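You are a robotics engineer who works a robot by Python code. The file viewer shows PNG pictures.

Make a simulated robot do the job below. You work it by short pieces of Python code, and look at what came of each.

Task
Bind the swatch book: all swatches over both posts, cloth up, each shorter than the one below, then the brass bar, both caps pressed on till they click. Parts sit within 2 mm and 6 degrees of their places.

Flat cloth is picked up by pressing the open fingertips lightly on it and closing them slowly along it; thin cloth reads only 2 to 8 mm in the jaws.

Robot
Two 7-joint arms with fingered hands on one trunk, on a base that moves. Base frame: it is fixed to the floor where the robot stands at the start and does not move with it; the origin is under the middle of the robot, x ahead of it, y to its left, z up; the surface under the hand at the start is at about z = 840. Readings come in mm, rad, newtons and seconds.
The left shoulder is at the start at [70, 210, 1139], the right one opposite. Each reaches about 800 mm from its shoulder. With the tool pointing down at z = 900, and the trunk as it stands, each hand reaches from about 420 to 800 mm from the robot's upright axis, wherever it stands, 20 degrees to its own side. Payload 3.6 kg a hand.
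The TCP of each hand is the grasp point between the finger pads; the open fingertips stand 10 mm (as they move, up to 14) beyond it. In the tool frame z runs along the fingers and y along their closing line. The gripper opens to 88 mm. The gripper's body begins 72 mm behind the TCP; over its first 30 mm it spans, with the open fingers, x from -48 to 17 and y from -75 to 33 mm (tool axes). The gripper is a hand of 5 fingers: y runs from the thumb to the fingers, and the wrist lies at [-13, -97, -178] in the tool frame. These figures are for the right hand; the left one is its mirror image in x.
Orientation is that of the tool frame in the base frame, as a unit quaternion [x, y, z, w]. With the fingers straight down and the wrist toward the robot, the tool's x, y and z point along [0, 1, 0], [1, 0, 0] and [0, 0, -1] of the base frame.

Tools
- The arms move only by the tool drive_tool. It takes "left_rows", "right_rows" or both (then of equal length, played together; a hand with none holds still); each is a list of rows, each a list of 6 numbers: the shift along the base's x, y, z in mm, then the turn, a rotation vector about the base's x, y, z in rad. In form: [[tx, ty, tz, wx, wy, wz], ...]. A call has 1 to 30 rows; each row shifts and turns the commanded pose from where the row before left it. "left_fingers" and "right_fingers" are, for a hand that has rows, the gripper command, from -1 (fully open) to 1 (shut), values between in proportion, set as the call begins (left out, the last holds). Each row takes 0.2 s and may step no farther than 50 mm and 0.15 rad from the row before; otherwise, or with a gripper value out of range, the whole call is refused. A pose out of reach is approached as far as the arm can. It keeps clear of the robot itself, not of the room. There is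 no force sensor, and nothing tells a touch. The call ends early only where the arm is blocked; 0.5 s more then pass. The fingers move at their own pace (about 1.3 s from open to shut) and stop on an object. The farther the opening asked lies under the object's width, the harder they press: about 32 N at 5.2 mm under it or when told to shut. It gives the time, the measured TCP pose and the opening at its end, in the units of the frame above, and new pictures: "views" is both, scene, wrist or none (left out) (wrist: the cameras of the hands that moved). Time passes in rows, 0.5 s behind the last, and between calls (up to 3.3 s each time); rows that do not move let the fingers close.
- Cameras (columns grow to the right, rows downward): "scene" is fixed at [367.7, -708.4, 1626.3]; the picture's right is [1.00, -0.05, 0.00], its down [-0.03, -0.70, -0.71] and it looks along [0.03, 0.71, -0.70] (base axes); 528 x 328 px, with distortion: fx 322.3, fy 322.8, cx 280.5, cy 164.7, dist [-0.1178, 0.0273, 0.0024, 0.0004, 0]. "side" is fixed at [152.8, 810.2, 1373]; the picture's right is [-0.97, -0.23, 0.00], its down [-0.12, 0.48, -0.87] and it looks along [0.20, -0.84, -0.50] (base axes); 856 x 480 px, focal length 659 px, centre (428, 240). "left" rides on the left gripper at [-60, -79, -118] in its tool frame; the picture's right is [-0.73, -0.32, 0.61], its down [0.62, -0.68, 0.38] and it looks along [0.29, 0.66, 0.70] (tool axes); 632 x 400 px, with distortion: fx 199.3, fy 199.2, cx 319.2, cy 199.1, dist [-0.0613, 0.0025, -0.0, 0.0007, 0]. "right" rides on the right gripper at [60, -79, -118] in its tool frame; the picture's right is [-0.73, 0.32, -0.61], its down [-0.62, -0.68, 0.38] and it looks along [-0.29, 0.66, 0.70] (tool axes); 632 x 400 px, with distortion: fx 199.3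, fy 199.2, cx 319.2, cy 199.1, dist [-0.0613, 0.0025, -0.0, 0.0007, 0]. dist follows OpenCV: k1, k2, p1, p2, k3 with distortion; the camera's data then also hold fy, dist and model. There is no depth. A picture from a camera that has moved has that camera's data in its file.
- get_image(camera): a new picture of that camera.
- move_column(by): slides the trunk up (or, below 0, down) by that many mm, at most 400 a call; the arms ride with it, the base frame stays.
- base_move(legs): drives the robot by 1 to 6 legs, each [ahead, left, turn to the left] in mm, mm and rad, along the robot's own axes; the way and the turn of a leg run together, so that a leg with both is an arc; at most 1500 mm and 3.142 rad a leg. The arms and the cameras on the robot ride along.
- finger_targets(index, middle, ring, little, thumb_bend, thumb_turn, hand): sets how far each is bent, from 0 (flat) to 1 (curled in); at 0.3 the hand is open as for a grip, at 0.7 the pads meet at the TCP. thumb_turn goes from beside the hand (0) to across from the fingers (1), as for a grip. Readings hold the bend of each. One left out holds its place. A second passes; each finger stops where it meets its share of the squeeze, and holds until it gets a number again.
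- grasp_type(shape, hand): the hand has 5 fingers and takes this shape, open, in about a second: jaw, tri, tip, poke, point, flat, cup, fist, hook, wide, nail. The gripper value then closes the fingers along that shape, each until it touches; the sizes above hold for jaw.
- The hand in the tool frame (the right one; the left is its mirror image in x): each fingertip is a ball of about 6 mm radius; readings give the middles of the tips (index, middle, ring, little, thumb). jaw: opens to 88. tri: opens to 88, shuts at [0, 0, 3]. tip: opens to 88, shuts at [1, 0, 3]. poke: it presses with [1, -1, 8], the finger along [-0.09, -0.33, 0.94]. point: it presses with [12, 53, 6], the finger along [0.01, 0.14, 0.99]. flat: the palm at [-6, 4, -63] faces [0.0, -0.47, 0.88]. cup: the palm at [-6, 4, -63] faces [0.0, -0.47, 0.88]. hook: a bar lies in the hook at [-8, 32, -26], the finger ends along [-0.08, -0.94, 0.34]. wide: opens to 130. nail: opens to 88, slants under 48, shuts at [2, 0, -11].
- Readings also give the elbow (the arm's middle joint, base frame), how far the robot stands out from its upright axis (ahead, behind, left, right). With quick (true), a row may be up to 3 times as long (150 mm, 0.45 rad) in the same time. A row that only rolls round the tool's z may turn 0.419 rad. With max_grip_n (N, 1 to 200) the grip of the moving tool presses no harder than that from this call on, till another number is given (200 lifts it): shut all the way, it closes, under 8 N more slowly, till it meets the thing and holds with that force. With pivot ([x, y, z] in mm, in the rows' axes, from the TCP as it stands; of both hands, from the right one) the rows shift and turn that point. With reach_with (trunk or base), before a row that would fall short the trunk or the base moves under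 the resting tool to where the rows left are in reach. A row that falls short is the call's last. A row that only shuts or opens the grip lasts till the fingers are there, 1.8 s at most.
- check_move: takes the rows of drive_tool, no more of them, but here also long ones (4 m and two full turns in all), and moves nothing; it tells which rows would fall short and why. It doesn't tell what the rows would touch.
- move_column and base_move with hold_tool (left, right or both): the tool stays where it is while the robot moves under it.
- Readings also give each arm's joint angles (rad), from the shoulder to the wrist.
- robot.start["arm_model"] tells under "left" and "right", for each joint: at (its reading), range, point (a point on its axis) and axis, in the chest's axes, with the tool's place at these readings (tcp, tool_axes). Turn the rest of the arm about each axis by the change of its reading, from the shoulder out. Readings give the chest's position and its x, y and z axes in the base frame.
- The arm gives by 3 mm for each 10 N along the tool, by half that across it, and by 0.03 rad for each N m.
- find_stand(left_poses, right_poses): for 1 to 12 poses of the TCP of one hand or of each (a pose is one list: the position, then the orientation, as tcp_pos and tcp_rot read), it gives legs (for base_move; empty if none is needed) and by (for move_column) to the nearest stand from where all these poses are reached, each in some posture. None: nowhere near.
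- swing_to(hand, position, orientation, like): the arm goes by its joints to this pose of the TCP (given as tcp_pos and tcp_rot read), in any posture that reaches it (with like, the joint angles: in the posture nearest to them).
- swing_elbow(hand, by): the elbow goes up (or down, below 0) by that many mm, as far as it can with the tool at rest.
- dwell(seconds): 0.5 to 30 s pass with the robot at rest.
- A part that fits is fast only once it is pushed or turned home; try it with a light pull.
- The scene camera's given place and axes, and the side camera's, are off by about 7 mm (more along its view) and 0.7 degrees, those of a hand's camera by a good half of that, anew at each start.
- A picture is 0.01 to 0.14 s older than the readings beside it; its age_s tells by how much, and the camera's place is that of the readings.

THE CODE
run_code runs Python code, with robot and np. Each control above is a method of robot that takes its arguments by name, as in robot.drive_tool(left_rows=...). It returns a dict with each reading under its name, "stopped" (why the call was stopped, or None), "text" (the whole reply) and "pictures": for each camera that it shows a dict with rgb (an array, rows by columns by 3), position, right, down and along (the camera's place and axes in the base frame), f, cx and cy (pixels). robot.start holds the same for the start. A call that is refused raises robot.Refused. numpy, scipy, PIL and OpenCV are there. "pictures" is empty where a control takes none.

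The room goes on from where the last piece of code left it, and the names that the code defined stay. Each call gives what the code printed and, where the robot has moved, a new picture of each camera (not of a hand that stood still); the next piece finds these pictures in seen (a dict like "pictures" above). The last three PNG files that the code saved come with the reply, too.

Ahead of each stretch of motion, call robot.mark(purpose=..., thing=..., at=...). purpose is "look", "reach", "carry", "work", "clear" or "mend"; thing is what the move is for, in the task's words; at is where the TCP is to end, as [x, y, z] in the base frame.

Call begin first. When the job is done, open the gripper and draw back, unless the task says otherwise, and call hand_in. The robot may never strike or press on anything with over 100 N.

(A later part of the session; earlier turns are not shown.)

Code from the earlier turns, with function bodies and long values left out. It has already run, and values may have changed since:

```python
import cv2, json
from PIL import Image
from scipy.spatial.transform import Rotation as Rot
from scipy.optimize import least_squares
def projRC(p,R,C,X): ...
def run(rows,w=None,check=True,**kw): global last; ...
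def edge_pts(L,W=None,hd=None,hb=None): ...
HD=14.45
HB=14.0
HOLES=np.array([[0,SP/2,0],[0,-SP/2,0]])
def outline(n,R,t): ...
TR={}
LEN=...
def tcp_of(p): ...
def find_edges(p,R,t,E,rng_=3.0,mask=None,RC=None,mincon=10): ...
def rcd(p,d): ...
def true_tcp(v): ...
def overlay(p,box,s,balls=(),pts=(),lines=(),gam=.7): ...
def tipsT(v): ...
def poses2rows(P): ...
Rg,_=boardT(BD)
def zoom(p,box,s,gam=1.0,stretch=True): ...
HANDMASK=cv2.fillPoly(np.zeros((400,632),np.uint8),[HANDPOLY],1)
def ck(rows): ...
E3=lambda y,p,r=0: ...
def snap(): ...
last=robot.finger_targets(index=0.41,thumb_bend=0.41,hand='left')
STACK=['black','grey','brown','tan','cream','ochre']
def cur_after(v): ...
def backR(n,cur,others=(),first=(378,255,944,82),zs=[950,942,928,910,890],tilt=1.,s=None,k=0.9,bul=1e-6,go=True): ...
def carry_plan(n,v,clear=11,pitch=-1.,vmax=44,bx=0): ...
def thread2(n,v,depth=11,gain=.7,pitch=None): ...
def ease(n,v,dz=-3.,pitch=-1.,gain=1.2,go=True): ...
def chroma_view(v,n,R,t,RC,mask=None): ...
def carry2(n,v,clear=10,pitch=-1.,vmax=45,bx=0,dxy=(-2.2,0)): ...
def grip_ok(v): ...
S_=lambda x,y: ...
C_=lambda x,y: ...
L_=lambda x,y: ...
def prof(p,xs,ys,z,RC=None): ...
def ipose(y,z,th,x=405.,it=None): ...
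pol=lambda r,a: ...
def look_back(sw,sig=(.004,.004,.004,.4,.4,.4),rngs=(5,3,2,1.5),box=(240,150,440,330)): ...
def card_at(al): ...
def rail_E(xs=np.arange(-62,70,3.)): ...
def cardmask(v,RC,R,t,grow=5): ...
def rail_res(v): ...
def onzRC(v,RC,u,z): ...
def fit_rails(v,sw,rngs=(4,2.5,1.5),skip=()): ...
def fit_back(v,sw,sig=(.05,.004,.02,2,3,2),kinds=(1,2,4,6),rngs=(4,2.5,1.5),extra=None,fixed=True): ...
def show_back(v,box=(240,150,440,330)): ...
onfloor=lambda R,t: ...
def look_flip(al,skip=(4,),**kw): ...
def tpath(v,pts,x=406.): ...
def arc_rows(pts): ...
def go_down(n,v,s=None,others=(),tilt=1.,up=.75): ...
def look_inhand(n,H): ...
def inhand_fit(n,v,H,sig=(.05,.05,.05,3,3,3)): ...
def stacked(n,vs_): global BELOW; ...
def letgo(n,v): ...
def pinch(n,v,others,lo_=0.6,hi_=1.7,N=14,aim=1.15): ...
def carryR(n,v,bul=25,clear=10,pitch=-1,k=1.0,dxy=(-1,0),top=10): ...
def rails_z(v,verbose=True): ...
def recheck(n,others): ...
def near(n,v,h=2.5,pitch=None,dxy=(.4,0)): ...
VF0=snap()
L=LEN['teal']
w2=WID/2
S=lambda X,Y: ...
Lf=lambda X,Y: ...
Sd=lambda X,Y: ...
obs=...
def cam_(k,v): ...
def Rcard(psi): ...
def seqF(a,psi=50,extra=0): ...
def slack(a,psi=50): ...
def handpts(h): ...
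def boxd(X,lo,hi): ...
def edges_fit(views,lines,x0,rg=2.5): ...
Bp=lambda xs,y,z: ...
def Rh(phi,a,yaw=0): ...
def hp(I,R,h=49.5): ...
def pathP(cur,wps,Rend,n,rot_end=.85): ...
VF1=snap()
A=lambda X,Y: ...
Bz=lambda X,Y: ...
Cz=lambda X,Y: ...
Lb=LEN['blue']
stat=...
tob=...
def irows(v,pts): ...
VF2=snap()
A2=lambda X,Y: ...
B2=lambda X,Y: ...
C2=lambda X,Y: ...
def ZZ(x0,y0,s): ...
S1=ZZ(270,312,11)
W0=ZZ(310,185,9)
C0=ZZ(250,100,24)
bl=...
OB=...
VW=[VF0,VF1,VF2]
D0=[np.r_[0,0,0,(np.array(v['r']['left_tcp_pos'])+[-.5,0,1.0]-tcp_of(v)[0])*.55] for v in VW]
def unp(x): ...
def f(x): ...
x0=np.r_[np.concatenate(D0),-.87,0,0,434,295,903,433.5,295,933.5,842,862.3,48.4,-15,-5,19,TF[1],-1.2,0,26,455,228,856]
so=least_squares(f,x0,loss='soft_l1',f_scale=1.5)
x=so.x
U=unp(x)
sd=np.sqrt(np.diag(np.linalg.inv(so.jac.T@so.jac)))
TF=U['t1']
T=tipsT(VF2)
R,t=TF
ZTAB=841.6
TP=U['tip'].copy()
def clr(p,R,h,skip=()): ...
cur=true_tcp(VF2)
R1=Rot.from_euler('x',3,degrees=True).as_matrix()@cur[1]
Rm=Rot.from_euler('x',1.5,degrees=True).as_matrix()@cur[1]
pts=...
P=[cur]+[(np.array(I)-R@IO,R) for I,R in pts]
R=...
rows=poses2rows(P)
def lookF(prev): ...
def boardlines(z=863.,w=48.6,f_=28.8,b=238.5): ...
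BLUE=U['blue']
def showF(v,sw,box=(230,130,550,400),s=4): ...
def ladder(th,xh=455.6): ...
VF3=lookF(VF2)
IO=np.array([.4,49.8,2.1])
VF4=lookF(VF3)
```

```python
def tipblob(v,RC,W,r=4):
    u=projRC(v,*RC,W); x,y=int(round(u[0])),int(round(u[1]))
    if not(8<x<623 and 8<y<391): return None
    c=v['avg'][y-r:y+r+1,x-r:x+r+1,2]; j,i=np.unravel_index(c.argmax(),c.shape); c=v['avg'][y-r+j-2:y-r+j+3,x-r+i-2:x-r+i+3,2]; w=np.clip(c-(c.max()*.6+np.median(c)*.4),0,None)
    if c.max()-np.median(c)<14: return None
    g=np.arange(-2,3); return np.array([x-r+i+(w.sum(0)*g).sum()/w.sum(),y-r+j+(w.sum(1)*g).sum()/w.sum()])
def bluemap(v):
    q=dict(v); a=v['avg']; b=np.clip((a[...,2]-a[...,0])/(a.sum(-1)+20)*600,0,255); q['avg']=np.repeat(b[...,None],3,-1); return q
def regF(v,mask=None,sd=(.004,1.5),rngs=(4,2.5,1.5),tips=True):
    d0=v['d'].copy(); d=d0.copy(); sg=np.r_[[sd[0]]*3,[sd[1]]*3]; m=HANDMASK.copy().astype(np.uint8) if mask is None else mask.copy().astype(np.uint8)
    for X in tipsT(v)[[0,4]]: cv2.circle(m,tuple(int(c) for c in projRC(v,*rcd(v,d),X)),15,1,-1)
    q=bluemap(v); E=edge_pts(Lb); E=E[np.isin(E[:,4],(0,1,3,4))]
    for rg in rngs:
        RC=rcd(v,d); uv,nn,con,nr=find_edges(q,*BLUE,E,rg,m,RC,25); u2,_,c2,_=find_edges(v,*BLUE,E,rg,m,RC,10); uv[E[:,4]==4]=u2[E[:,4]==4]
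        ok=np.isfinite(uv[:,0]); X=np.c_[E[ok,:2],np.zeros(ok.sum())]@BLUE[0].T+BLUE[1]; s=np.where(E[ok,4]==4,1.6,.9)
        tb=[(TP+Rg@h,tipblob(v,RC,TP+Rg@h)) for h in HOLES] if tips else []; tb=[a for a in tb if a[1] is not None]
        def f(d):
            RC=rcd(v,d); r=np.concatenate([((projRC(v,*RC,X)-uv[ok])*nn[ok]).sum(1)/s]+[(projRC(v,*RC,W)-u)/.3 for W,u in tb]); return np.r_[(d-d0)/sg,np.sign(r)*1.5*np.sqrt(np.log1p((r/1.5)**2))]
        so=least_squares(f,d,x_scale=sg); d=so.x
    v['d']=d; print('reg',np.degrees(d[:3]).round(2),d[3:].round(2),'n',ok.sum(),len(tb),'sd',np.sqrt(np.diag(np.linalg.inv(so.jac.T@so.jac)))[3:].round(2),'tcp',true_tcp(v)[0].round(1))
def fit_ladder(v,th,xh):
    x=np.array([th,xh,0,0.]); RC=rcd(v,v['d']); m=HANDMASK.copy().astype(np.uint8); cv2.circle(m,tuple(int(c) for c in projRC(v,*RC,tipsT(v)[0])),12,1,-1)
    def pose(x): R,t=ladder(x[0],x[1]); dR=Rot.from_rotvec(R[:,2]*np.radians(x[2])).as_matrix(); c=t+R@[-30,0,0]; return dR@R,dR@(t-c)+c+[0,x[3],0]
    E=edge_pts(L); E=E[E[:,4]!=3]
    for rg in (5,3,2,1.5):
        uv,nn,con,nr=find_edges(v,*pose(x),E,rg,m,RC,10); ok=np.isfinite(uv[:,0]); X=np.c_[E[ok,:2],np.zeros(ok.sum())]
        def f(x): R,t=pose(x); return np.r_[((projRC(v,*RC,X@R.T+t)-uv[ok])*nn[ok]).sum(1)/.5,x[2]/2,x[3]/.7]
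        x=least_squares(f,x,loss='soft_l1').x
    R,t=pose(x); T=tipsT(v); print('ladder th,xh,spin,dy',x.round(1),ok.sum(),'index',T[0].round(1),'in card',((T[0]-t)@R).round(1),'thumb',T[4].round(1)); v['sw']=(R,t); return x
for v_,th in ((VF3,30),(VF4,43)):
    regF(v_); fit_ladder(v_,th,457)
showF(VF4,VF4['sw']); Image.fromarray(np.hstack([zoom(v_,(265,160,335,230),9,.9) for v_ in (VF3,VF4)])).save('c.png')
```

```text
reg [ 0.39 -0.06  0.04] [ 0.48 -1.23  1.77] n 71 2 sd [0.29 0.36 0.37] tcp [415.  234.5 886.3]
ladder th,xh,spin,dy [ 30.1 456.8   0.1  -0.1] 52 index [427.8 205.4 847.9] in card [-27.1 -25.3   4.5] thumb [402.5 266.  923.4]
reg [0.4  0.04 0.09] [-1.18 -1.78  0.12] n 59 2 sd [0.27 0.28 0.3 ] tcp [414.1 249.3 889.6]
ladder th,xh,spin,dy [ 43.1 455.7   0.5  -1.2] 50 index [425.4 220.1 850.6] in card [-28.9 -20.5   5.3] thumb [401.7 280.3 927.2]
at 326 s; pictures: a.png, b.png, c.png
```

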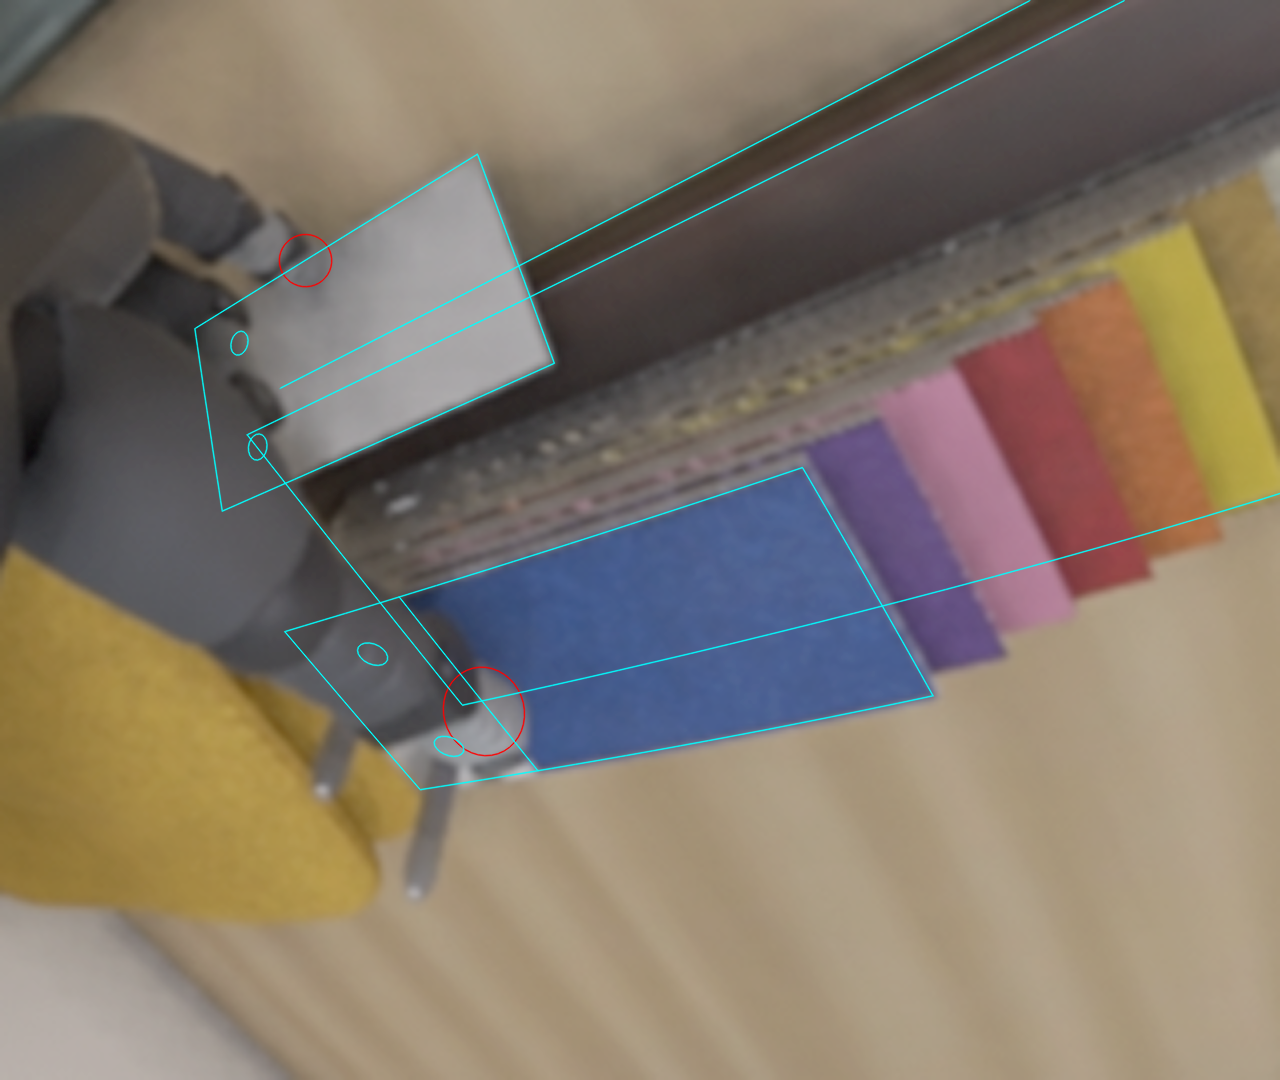

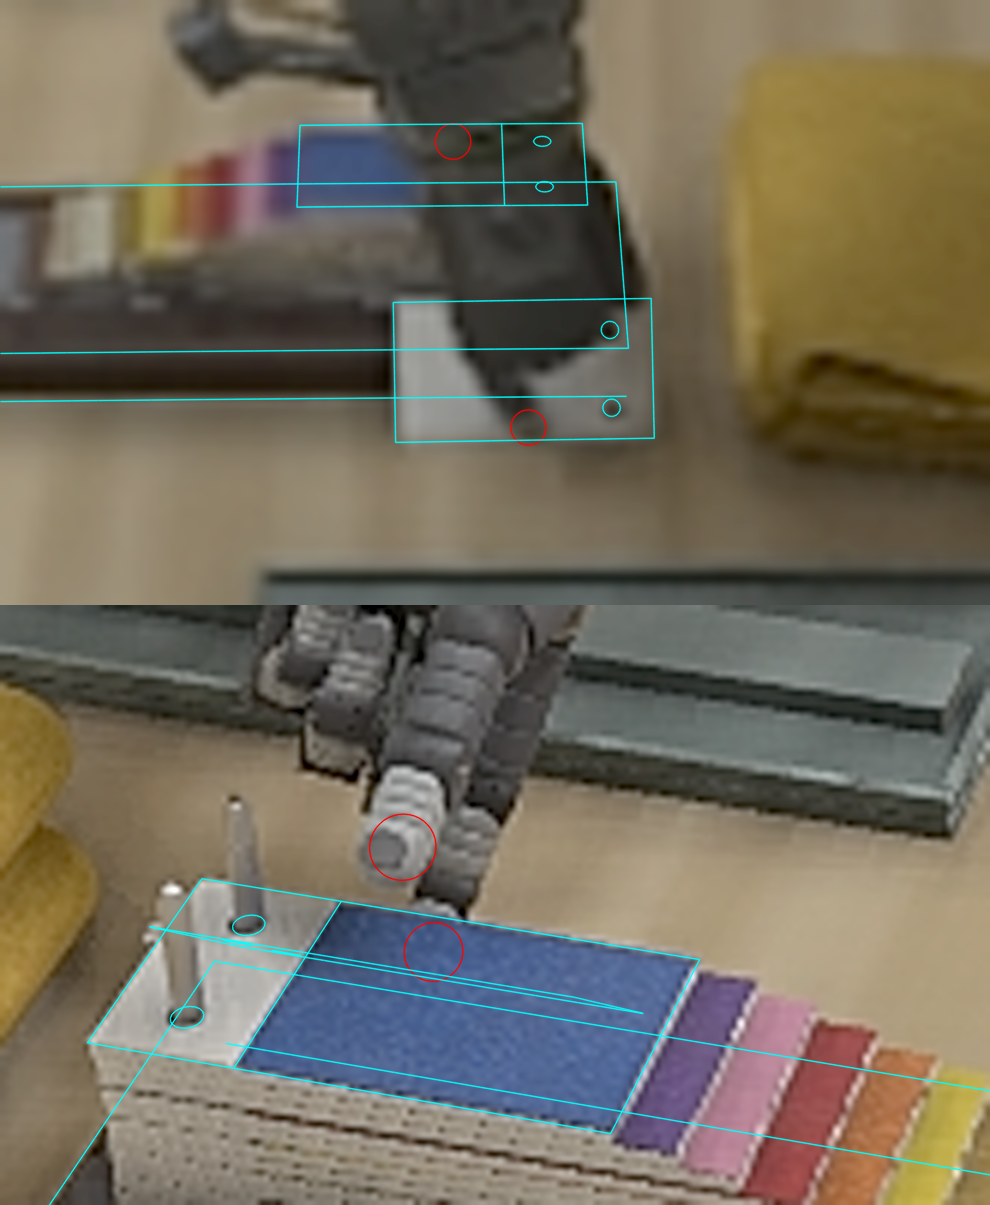

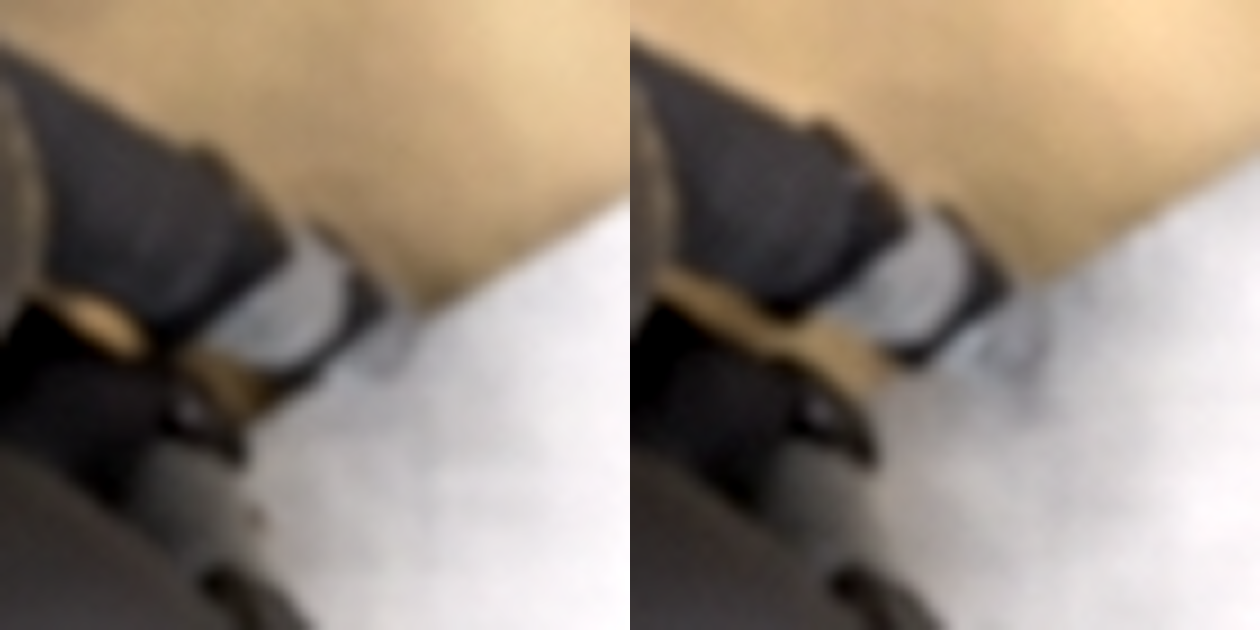

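```python
run([[0,3,.7,0,0,0],[0,4,0,0,0,0],[0,3.5,0,0,0,0],[0,2.5,0,0,0,0]]); print(last['left_fingertips'])
VF5=lookF(VF4); regF(VF5); fit_ladder(VF5,75,456); showF(VF5,VF5['sw'])
```

```text
t 328.8 None [415.1 263.7 889.3] yaw -77.12 tilt [51.41 -3.15] w 77.7 q [-0.43  2.02 -0.65  2.04  0.87 -0.54 -0.08] el [ 289.  241. 1347.] chest 1248.2
[[-1.0, 50.1, 1.6], [7.3, -3.5, -38.8], [21.6, -6.6, -45.7], [30.3, -7.4, -51.5], [-0.2, -50.2, 0.6]]
[414.72 264.92 889.31] [-0.4  -1.5   0.55] tips [[425.7, 234.2, 850.7], [401.9, 294.3, 927.4]]
reg [0.6  0.09 0.12] [-0.68 -2.3   1.39] n 60 2 sd [0.25 0.25 0.3 ] tcp [414.  262.6 890.7]
ladder th,xh,spin,dy [ 72.6 454.9   0.   -0.6] 45 index [425.3 233.5 851.5] in card [-28.3 -16.7   5.7] thumb [401.6 293.4 928.4]
at 330 s; pictures: scene, left, side, a.png, b.png
```

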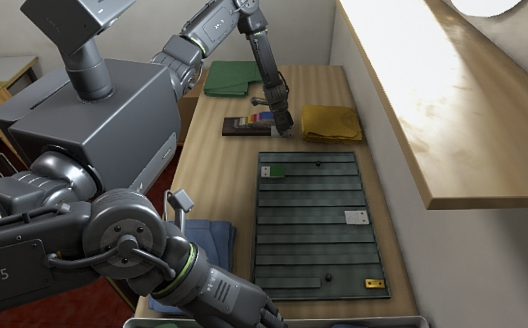

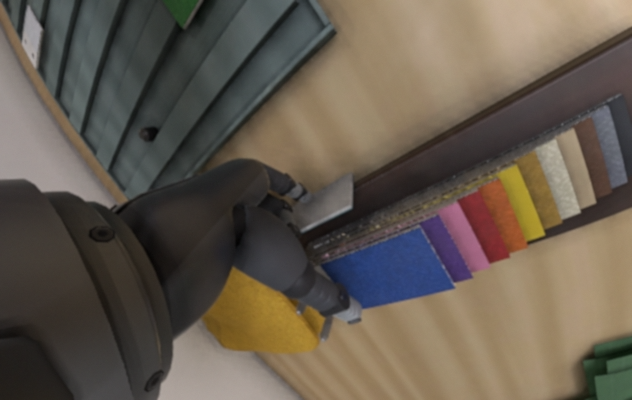

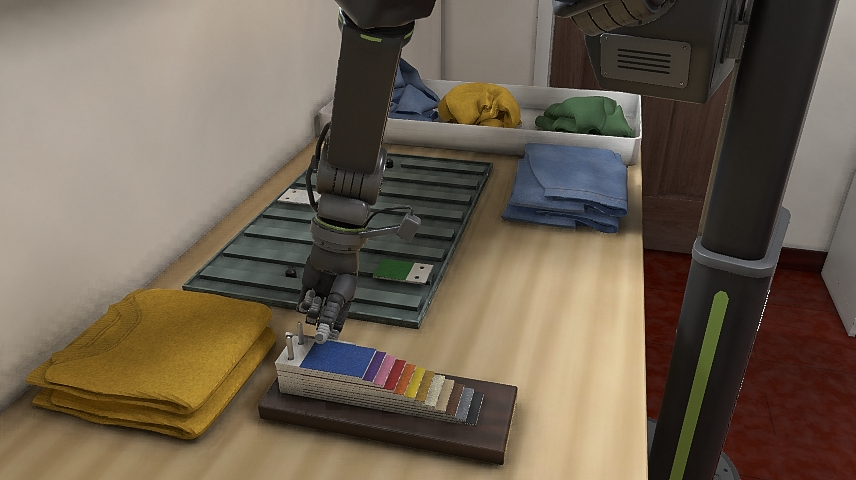

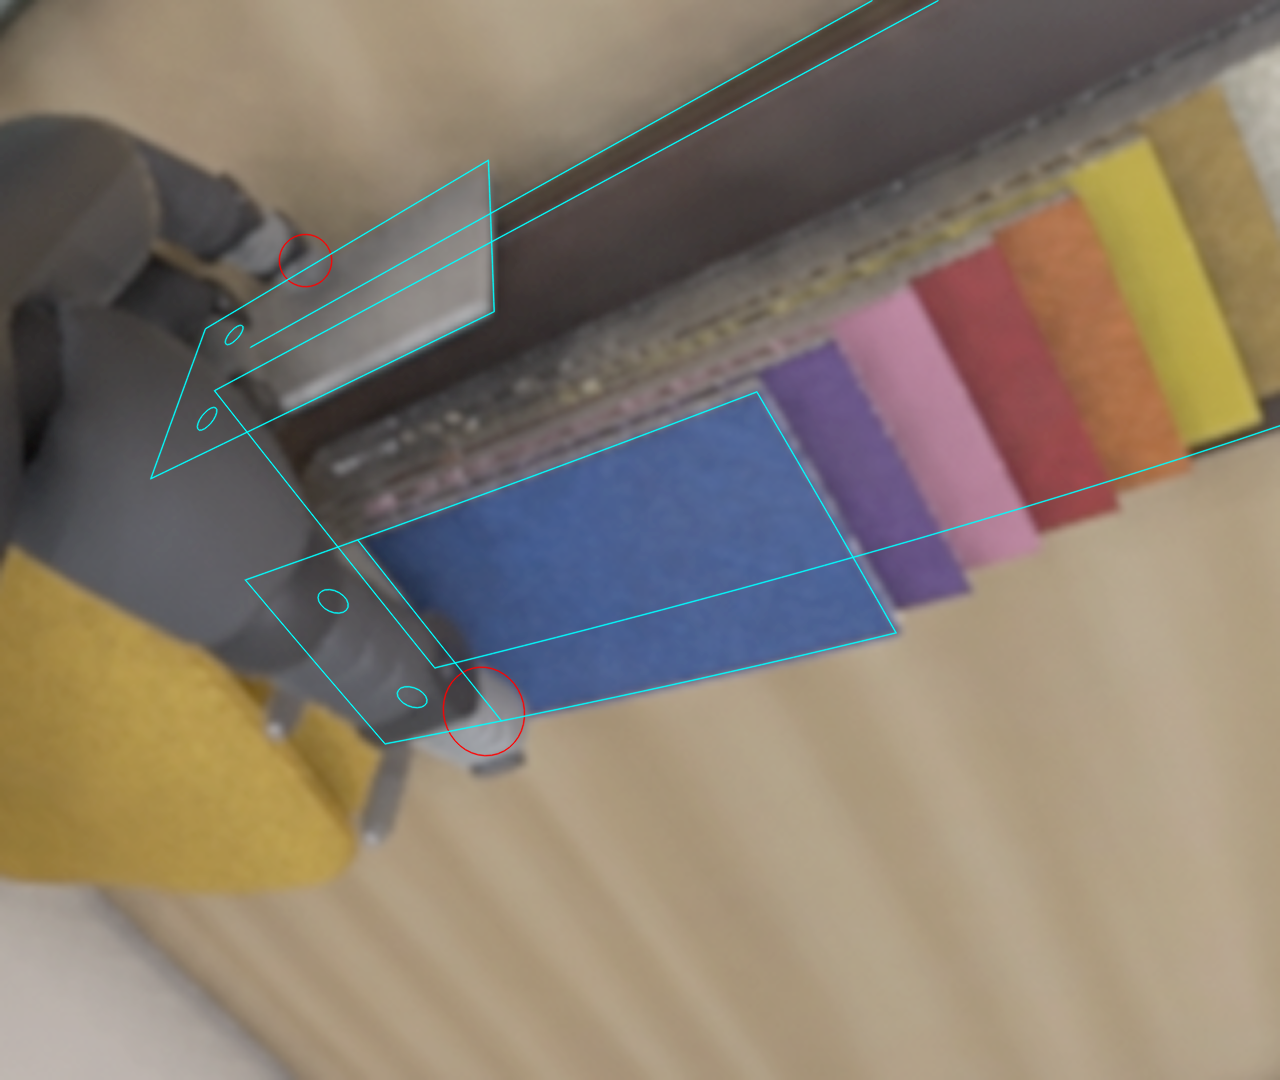

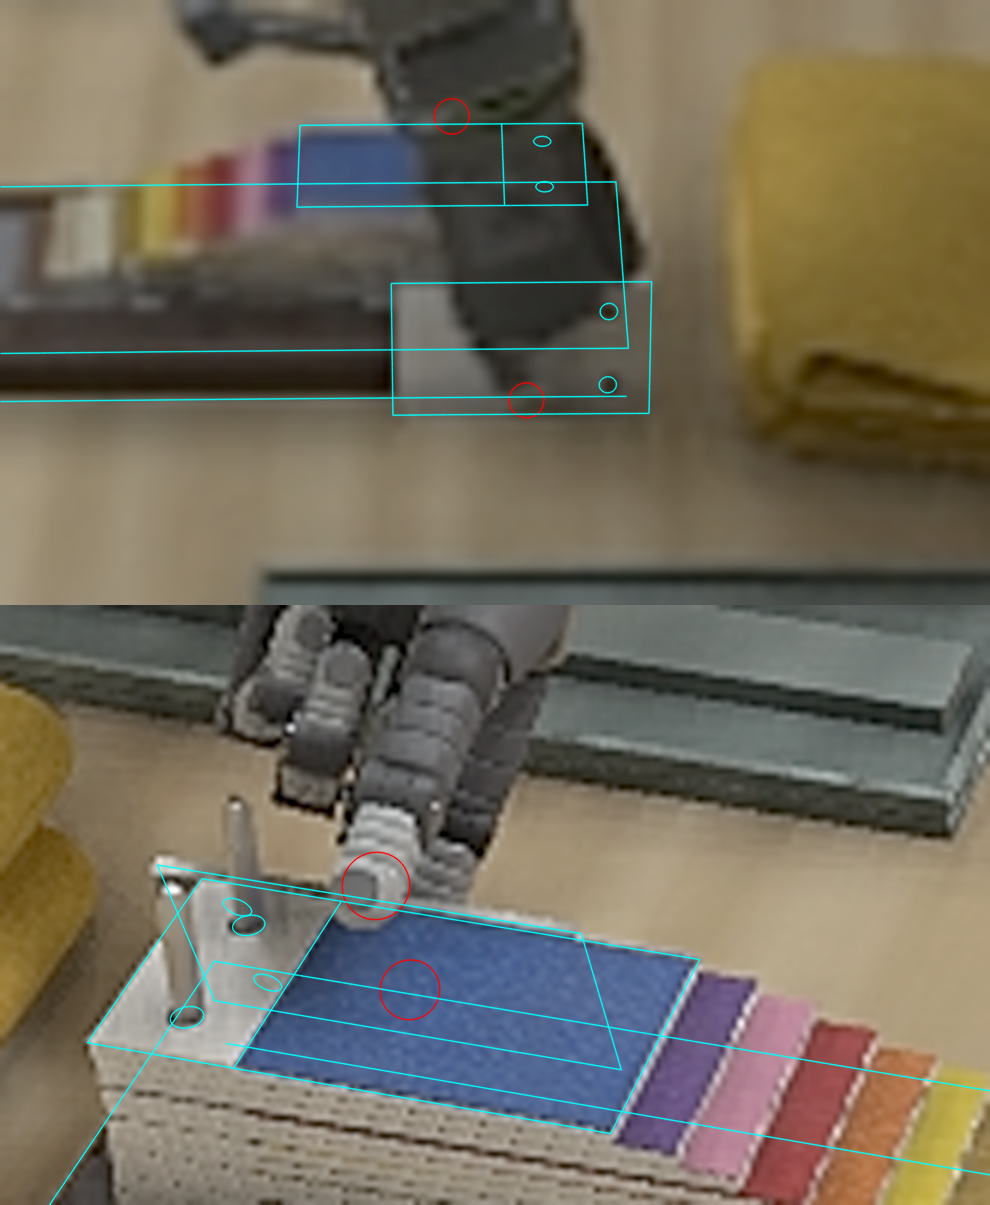

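```python
cur=true_tcp(VF5); RG=Rh(45,18,0)
w=Rot.from_matrix(RG@cur[1].T).as_rotvec(); print(np.degrees(w)); Rw=lambda f:Rot.from_rotvec(w*f).as_matrix()@cur[1]
I0=cur[0]+cur[1]@IO
P1=[cur,(cur[0]+[0,2.6,0],cur[1]),(cur[0]+[0,2.6,0],cur[1]),(cur[0]+[0,-3,1],cur[1]),(I0+[-3,-15,5]-Rw(.25)@IO,Rw(.25)),(I0+[-5,-25,9]-Rw(.5)@IO,Rw(.5))]
mid=np.array([417,238,896.]); pe=mid-RG[:,2]*2.7
P2=[P1[-1],((P1[-1][0]+pe)/2,Rw(.78)),(pe,RG),(pe,RG)]
for p,R in P1[1:]+P2[1:]: print(p.round(),(p+R@IO).round(),(p+R@[0,-50,1]).round(),clr(p,R,50,skip=(('index','table'),('index','board')))[:2],clr(p,R,18)[:1])
print(ck(poses2rows(P1)+poses2rows(P2)))
```

```text
[ -4.56   0.37 -21.92]
[414. 265. 891.] [427. 237. 852.] [402. 296. 928.] [('thumb-stack', 15.2), ('thumb-post', 20.7)] [('thumb-stack', -6.2)]
[414. 265. 891.] [427. 237. 852.] [402. 296. 928.] [('thumb-stack', 15.2), ('thumb-post', 20.7)] [('thumb-stack', -6.2)]
[414. 260. 892.] [427. 231. 853.] [402. 291. 929.] [('thumb-stack', 16.2), ('thumb-post', 21.1)] [('thumb-stack', -6.0)]
[414. 249. 895.] [424. 219. 857.] [405. 282. 932.] [('thumb-stack', 19.0), ('thumb-post', 19.3)] [('thumb-stack', 2.1)]
[415. 241. 899.] [422. 209. 861.] [409. 275. 935.] [('thumb-post', 15.7), ('thumb-stack', 21.7)] [('thumb-stack', 10.6)]
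[416. 239. 898.] [419. 205. 861.] [414. 274. 933.] [('thumb-post', 11.7), ('thumb-stack', 20.6)] [('thumb-stack', 12.4)]
[416. 236. 898.] [416. 202. 861.] [417. 272. 932.] [('thumb-post', 9.0), ('thumb-stack', 19.6)] [('thumb-stack', 14.5)]
[416. 236. 898.] [416. 202. 861.] [417. 272. 932.] [('thumb-post', 9.0), ('thumb-stack', 19.6)] [('thumb-stack', 14.5)]
OK
at 332 s; pictures: scene, side
```

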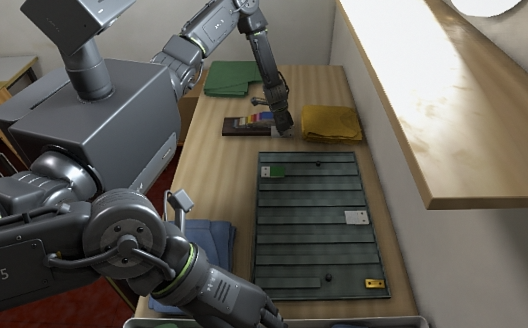

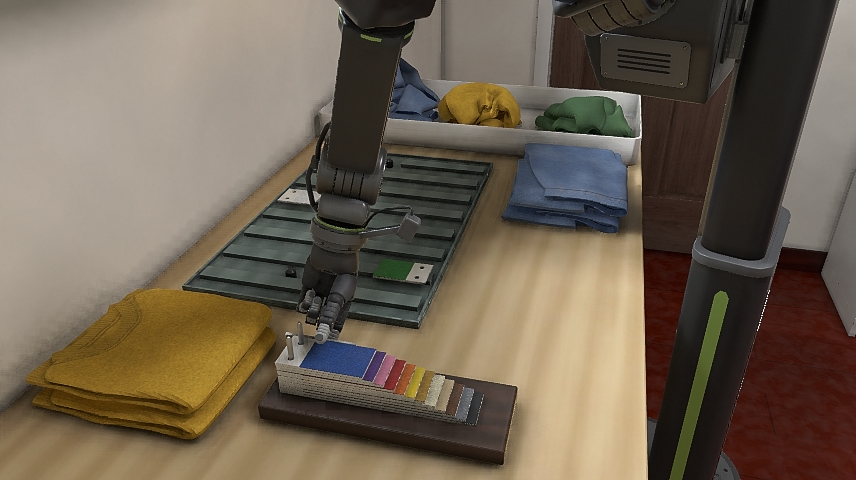

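```python
run(poses2rows(P1)); run(poses2rows(P2)+[[0]*6],w=25); print(last['left_fingertips'])
VF6=lookF(VF5); regF(VF6); showF(VF6,ladder(87,455))
```

```text
t 335.8 None [417.  242.  896.8] yaw -88.11 tilt [ 47.97 -12.57] w 77.7 q [-0.39  2.06 -0.69  2.11  0.76 -0.48 -0.14] el [ 289.  238. 1358.] chest 1248.2
t 337.3 None [416.5 238.4 897.4] yaw -98.88 tilt [ 42.24 -20.9 ] w 27.3 q [-0.36  2.08 -0.77  2.12  0.65 -0.35 -0.23] el [ 284.  238. 1363.] chest 1248.2
[[-1.0, 16.3, 2.6], [8.0, -2.9, -39.7], [20.8, -5.5, -46.8], [30.3, -7.4, -51.5], [0.2, -17.9, 2.1]]
[417.6  238.45 895.42] [-0.89 -1.17  2.18] tips [[416.3, 227.8, 884.1], [417.9, 251.2, 908.9]]
reg [0.61 0.06 0.11] [-0.8  -1.67  2.4 ] n 86 2 sd [0.27 0.23 0.35] tcp [416.8 236.8 897.8]
at 337 s; pictures: scene, left, side, a.png, b.png
```

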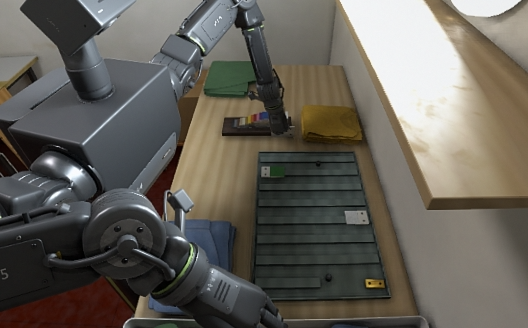

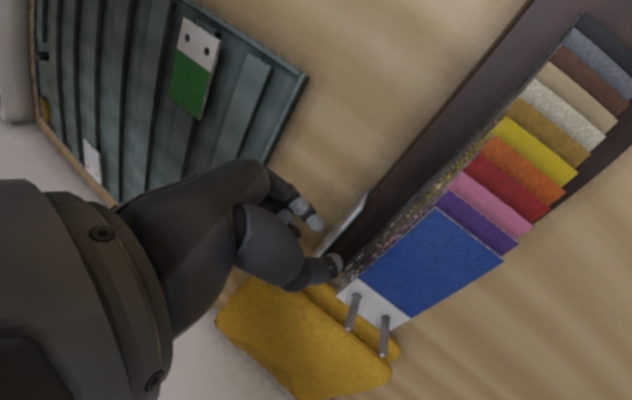

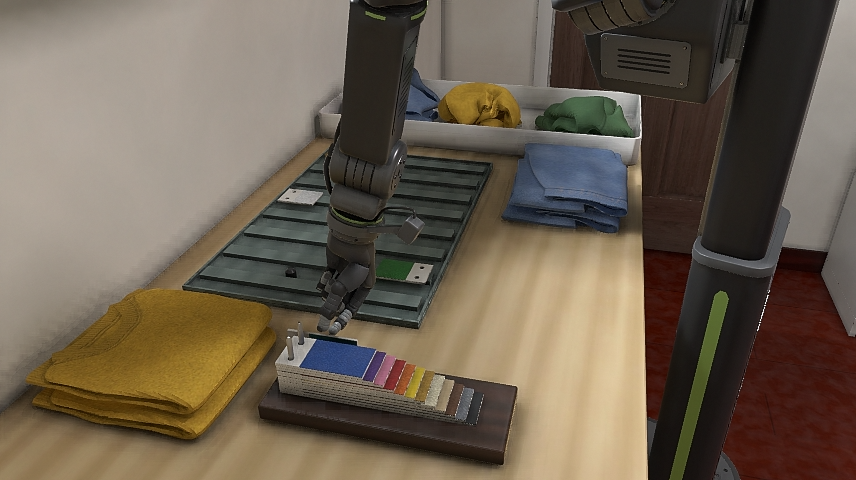

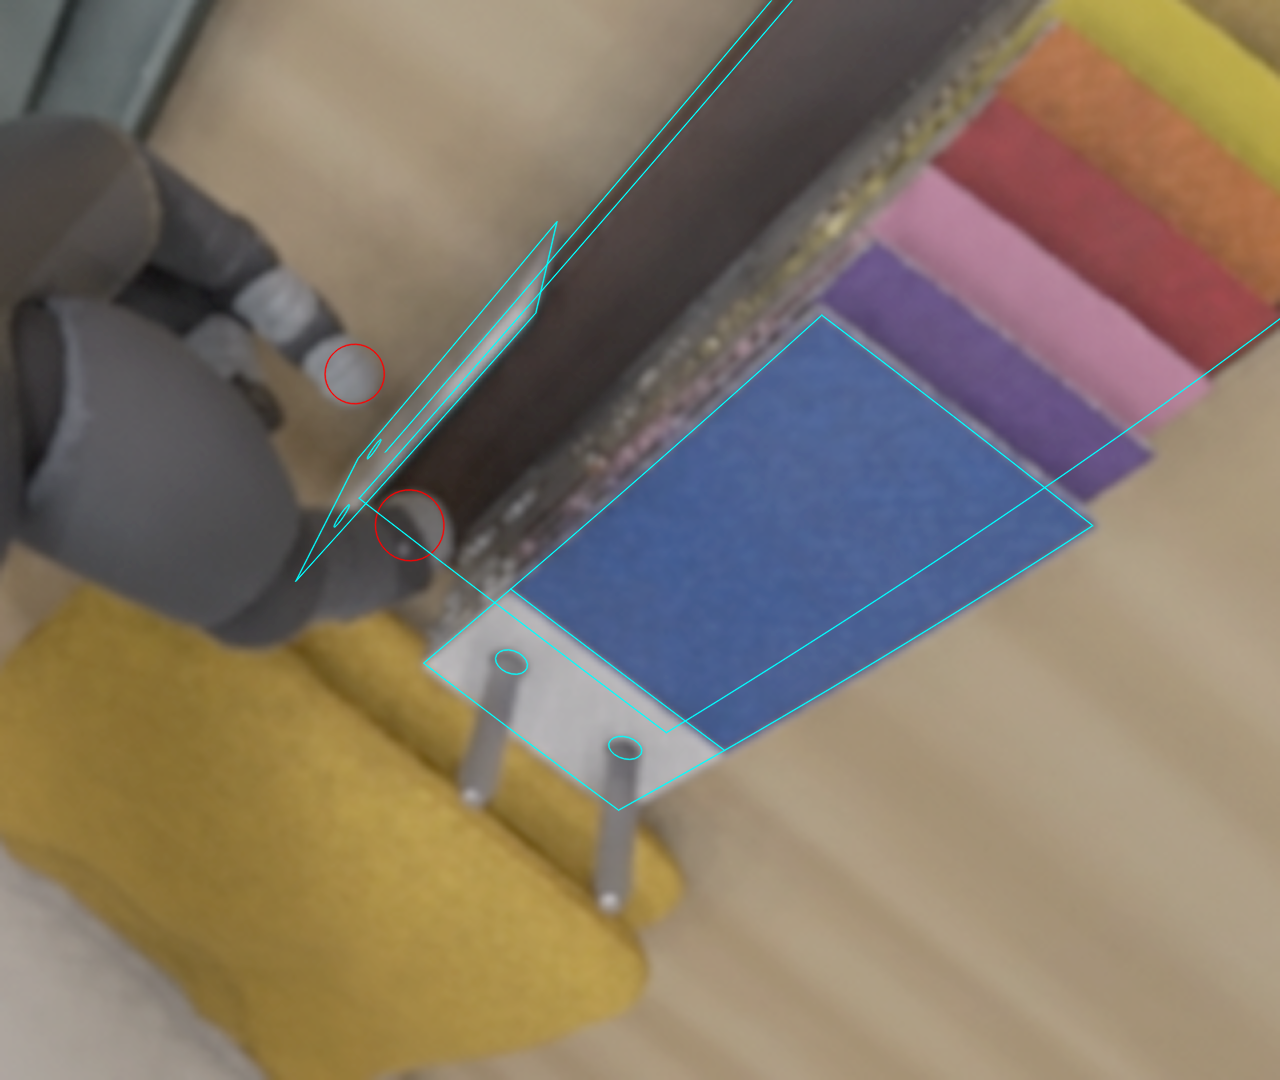

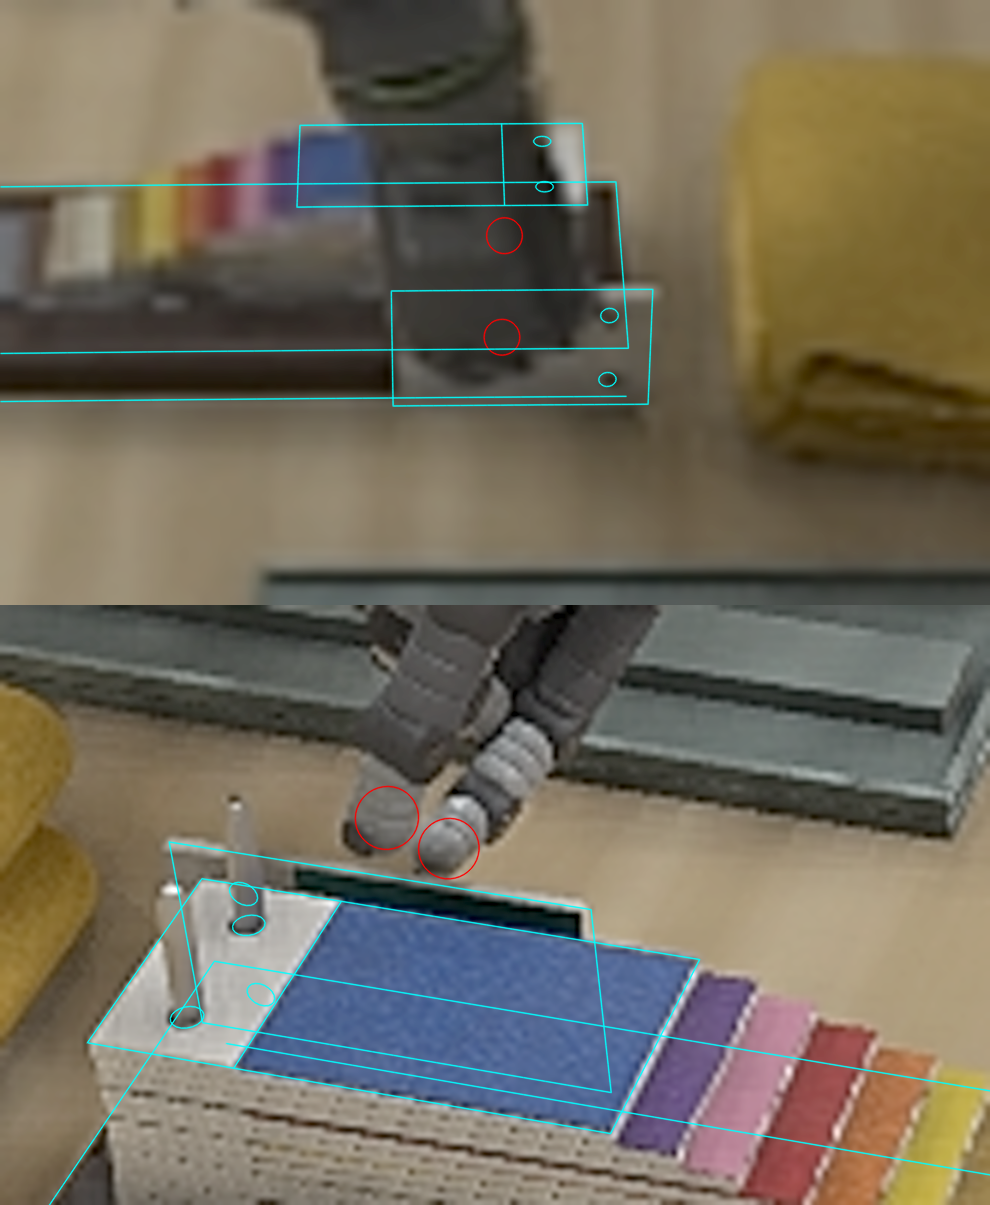

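```python
cur=true_tcp(VF6); Tt=tipsT(VF6)[4]; print(Tt)
pts=[(418,254.5,904),(418,256.5,896),(418,256.5,889),(418,255,885),(418,250,884.3),(418,244,883.5),(418,238,882),(418,233,881)]
Q=[Tt]+[np.array(q,float) for q in pts]; rows=[[float(c) for c in np.r_[b-a,0,0,0]] for a,b in zip(Q[:-1],Q[1:])]
for q in Q[1:]: print(q,clr(cur[0]+q-Tt,cur[1],17)[:2])
run(rows); print(last['left_fingertips'])
VF7=lookF(VF6); regF(VF7)
def lean(psi,xh=456.,yf=243.9):
    R=Rcard(psi); return R,np.array([xh,yf-0.0215*(xh-417),ZTAB])-R@[0,w2,-3.5]
def showG(v,sw,box=(230,130,550,400),s=4):
    T=tipsT(v)[[0,4]]; ln=outline('teal',*sw)+boardlines()[1:2]+outline('blue',*BLUE)
    Image.fromarray(overlay(v,box,s,[(X,6) for X in T],lines=ln)).save('a.png')
    Image.fromarray(np.vstack([overlay(v['vc'],(235,100,325,155),11,[(X,6) for X in T],lines=ln),overlay(v['vs'],(260,290,425,390),6,[(X,6) for X in T],lines=ln)])).save('b.png')
showG(VF7,lean(33))
```

```text
[418.02 250.73 909.16]
[418.  254.5 904. ] [('thumb-stack', 10.7), ('index-board', 17.1)]
[418.  256.5 896. ] [('thumb-stack', 8.7), ('index-board', 10.8)]
[418.  256.5 889. ] [('thumb-stack', 8.7), ('index-board', 9.0)]
[418. 255. 885.] [('thumb-stack', 10.2), ('index-board', 10.5)]
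[418.  250.  884.3] [('index-table', 11.3), ('thumb-board', 14.0)]
[418.  244.  883.5] [('index-table', 10.5), ('thumb-board', 13.5)]
[418. 238. 882.] [('index-table', 9.0), ('thumb-board', 14.1)]
[418. 233. 881.] [('index-table', 8.0), ('thumb-board', 16.2)]
t 339.4 None [416.8 219.8 868.1] yaw -98.77 tilt [ 42.41 -20.88] w 25.7 q [-0.43  1.95 -0.67  2.1   0.63 -0.47 -0.25] el [ 286.  254. 1328.] chest 1248.2
[[-0.3, 17.7, 3.6], [8.1, -2.9, -38.8], [21.0, -5.6, -45.3], [31.8, -7.9, -51.7], [0.6, -18.7, 2.1]]
[414.81 220.71 868.02] [ 0.6  -1.29  1.74] tips [[415.9, 209.5, 854.7], [417.1, 233.8, 881.8]]
reg [ 0.29 -0.05  0.06] [ 0.63 -1.35  0.66] n 86 0 sd [0.3  0.32 0.38] tcp [415.4 219.4 868.7]
at 339 s; pictures: scene, left, side, a.png, b.png
```

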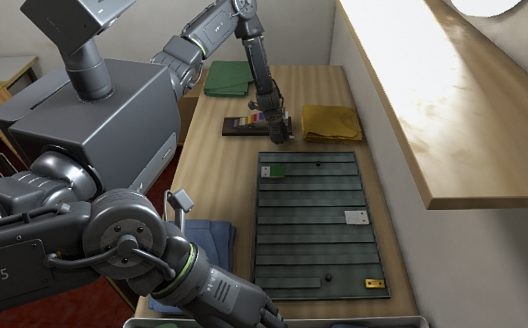

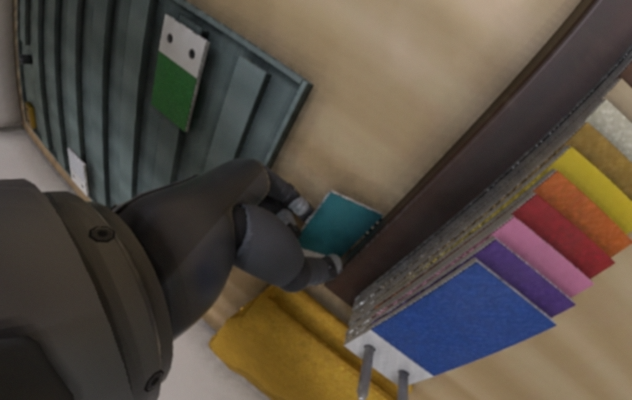

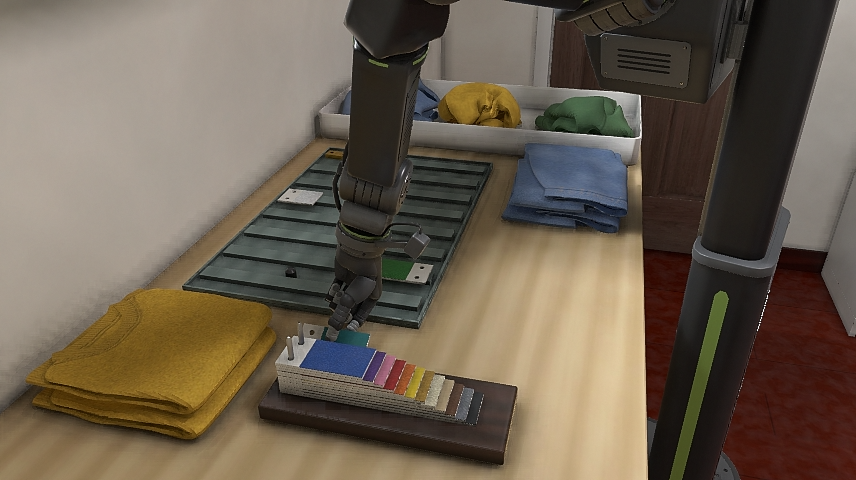

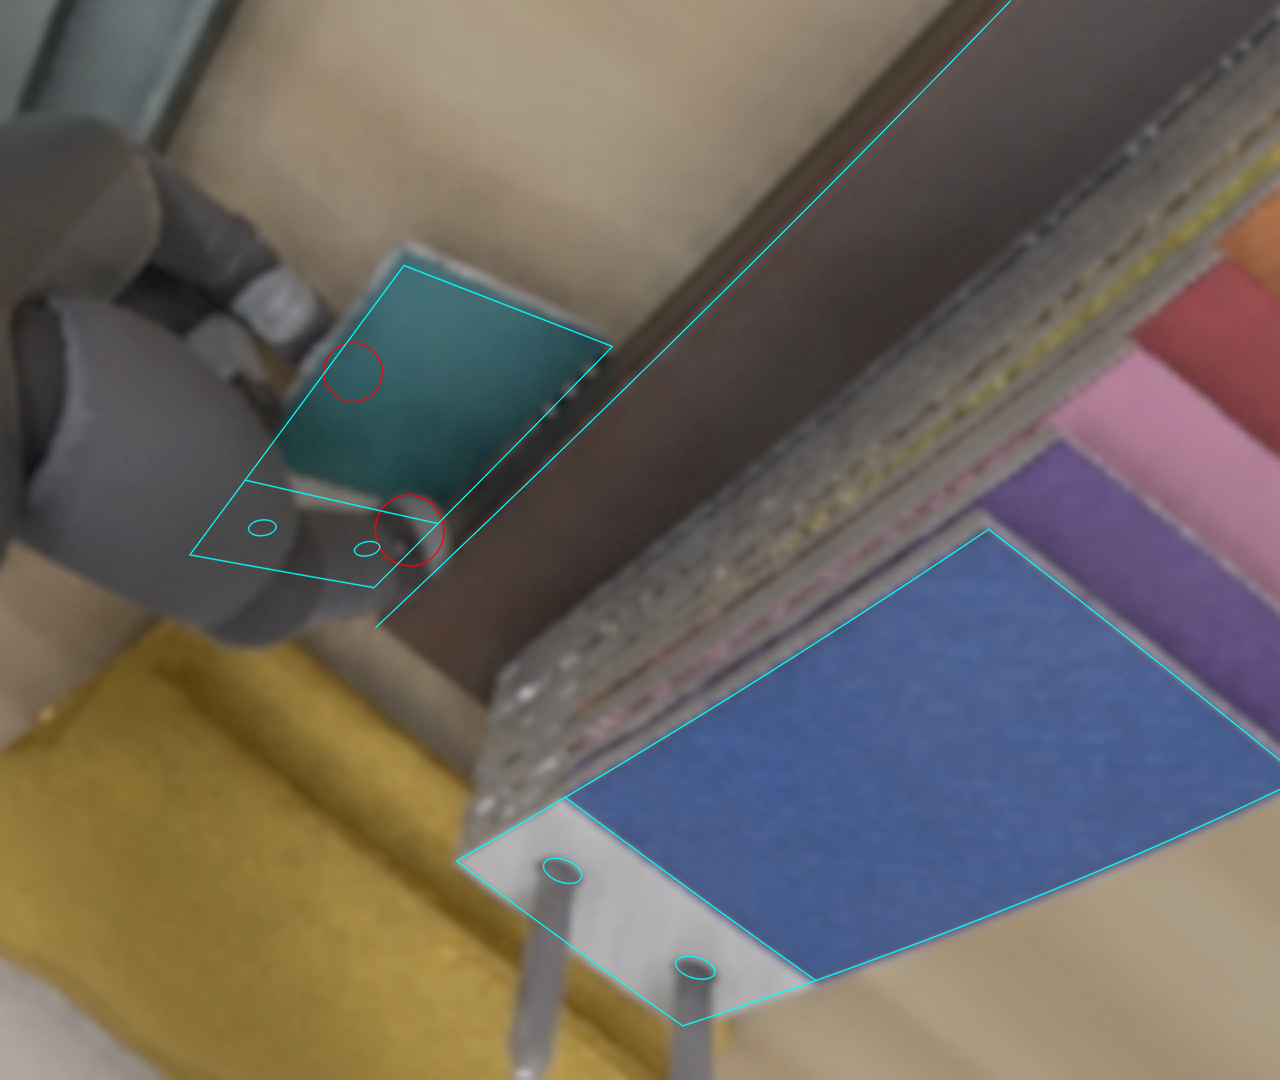

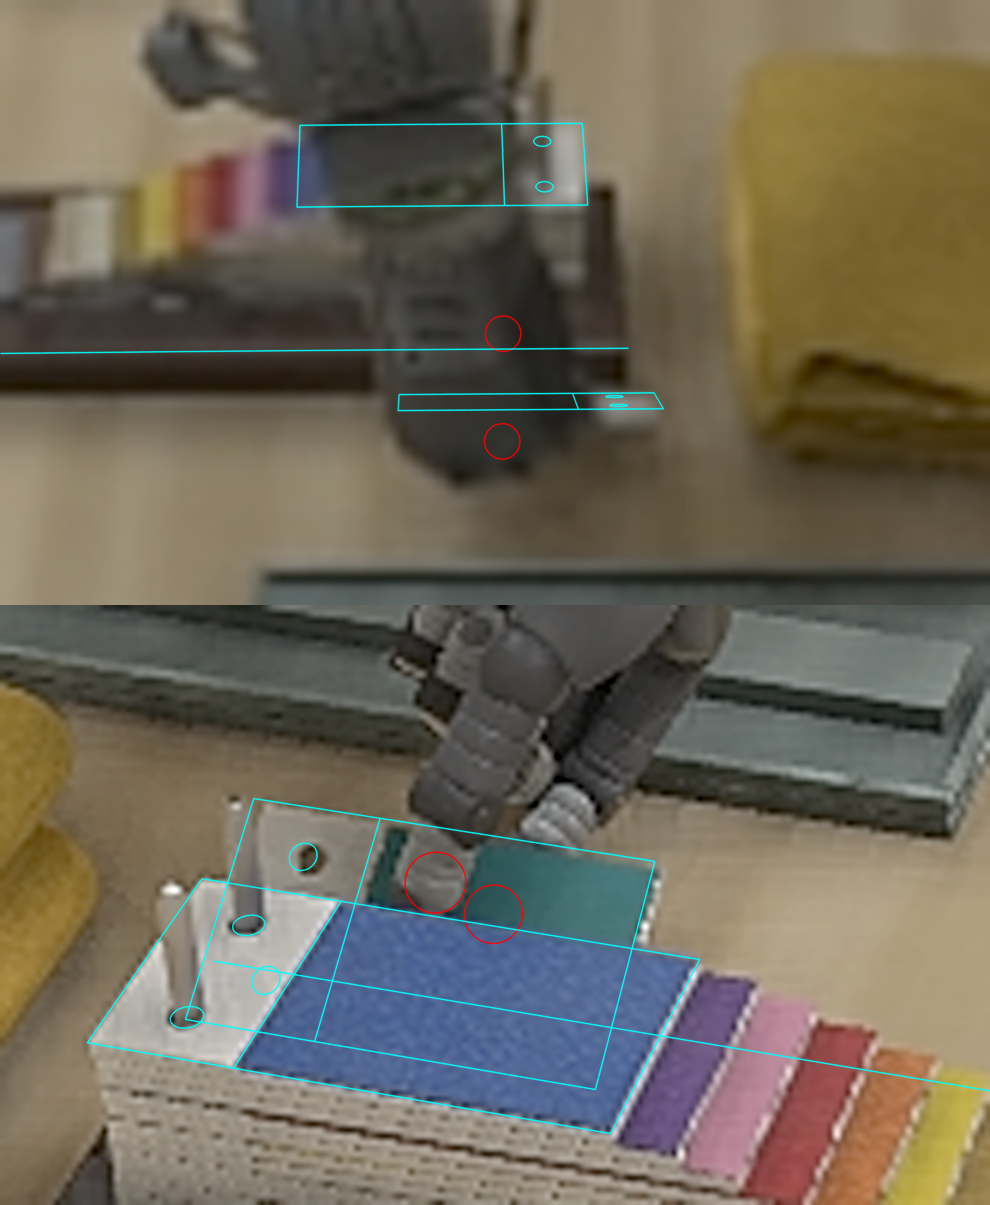

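```python
run([[0]*6],w=0,max_grip_n=20); print(last['left_fingertips'])
VF8=lookF(VF7); regF(VF8); showG(VF8,lean(45,454.5))
```

```text
t 341.9 None [416.7 219.5 868. ] yaw -98.88 tilt [ 42.25 -20.78] w 0.1 q [-0.43  1.95 -0.67  2.1   0.63 -0.47 -0.25] el [ 286.  254. 1328.] chest 1248.2
[[-2.3, 3.3, 3.3], [7.6, -2.7, -47.2], [20.9, -5.7, -53.0], [30.1, -6.0, -57.5], [0.2, -6.6, 1.7]]
[414.71 220.4  867.9 ] [ 1.31 -1.13  0.88] tips [[414.8, 219.7, 863.7], [416.9, 225.0, 872.3]]
reg [ 0.15 -0.09  0.01] [ 0.57 -1.57  0.64] n 86 0 sd [0.3  0.32 0.38] tcp [415.3 218.8 868.5]
at 342 s; pictures: scene, left, side, a.png, b.png
```

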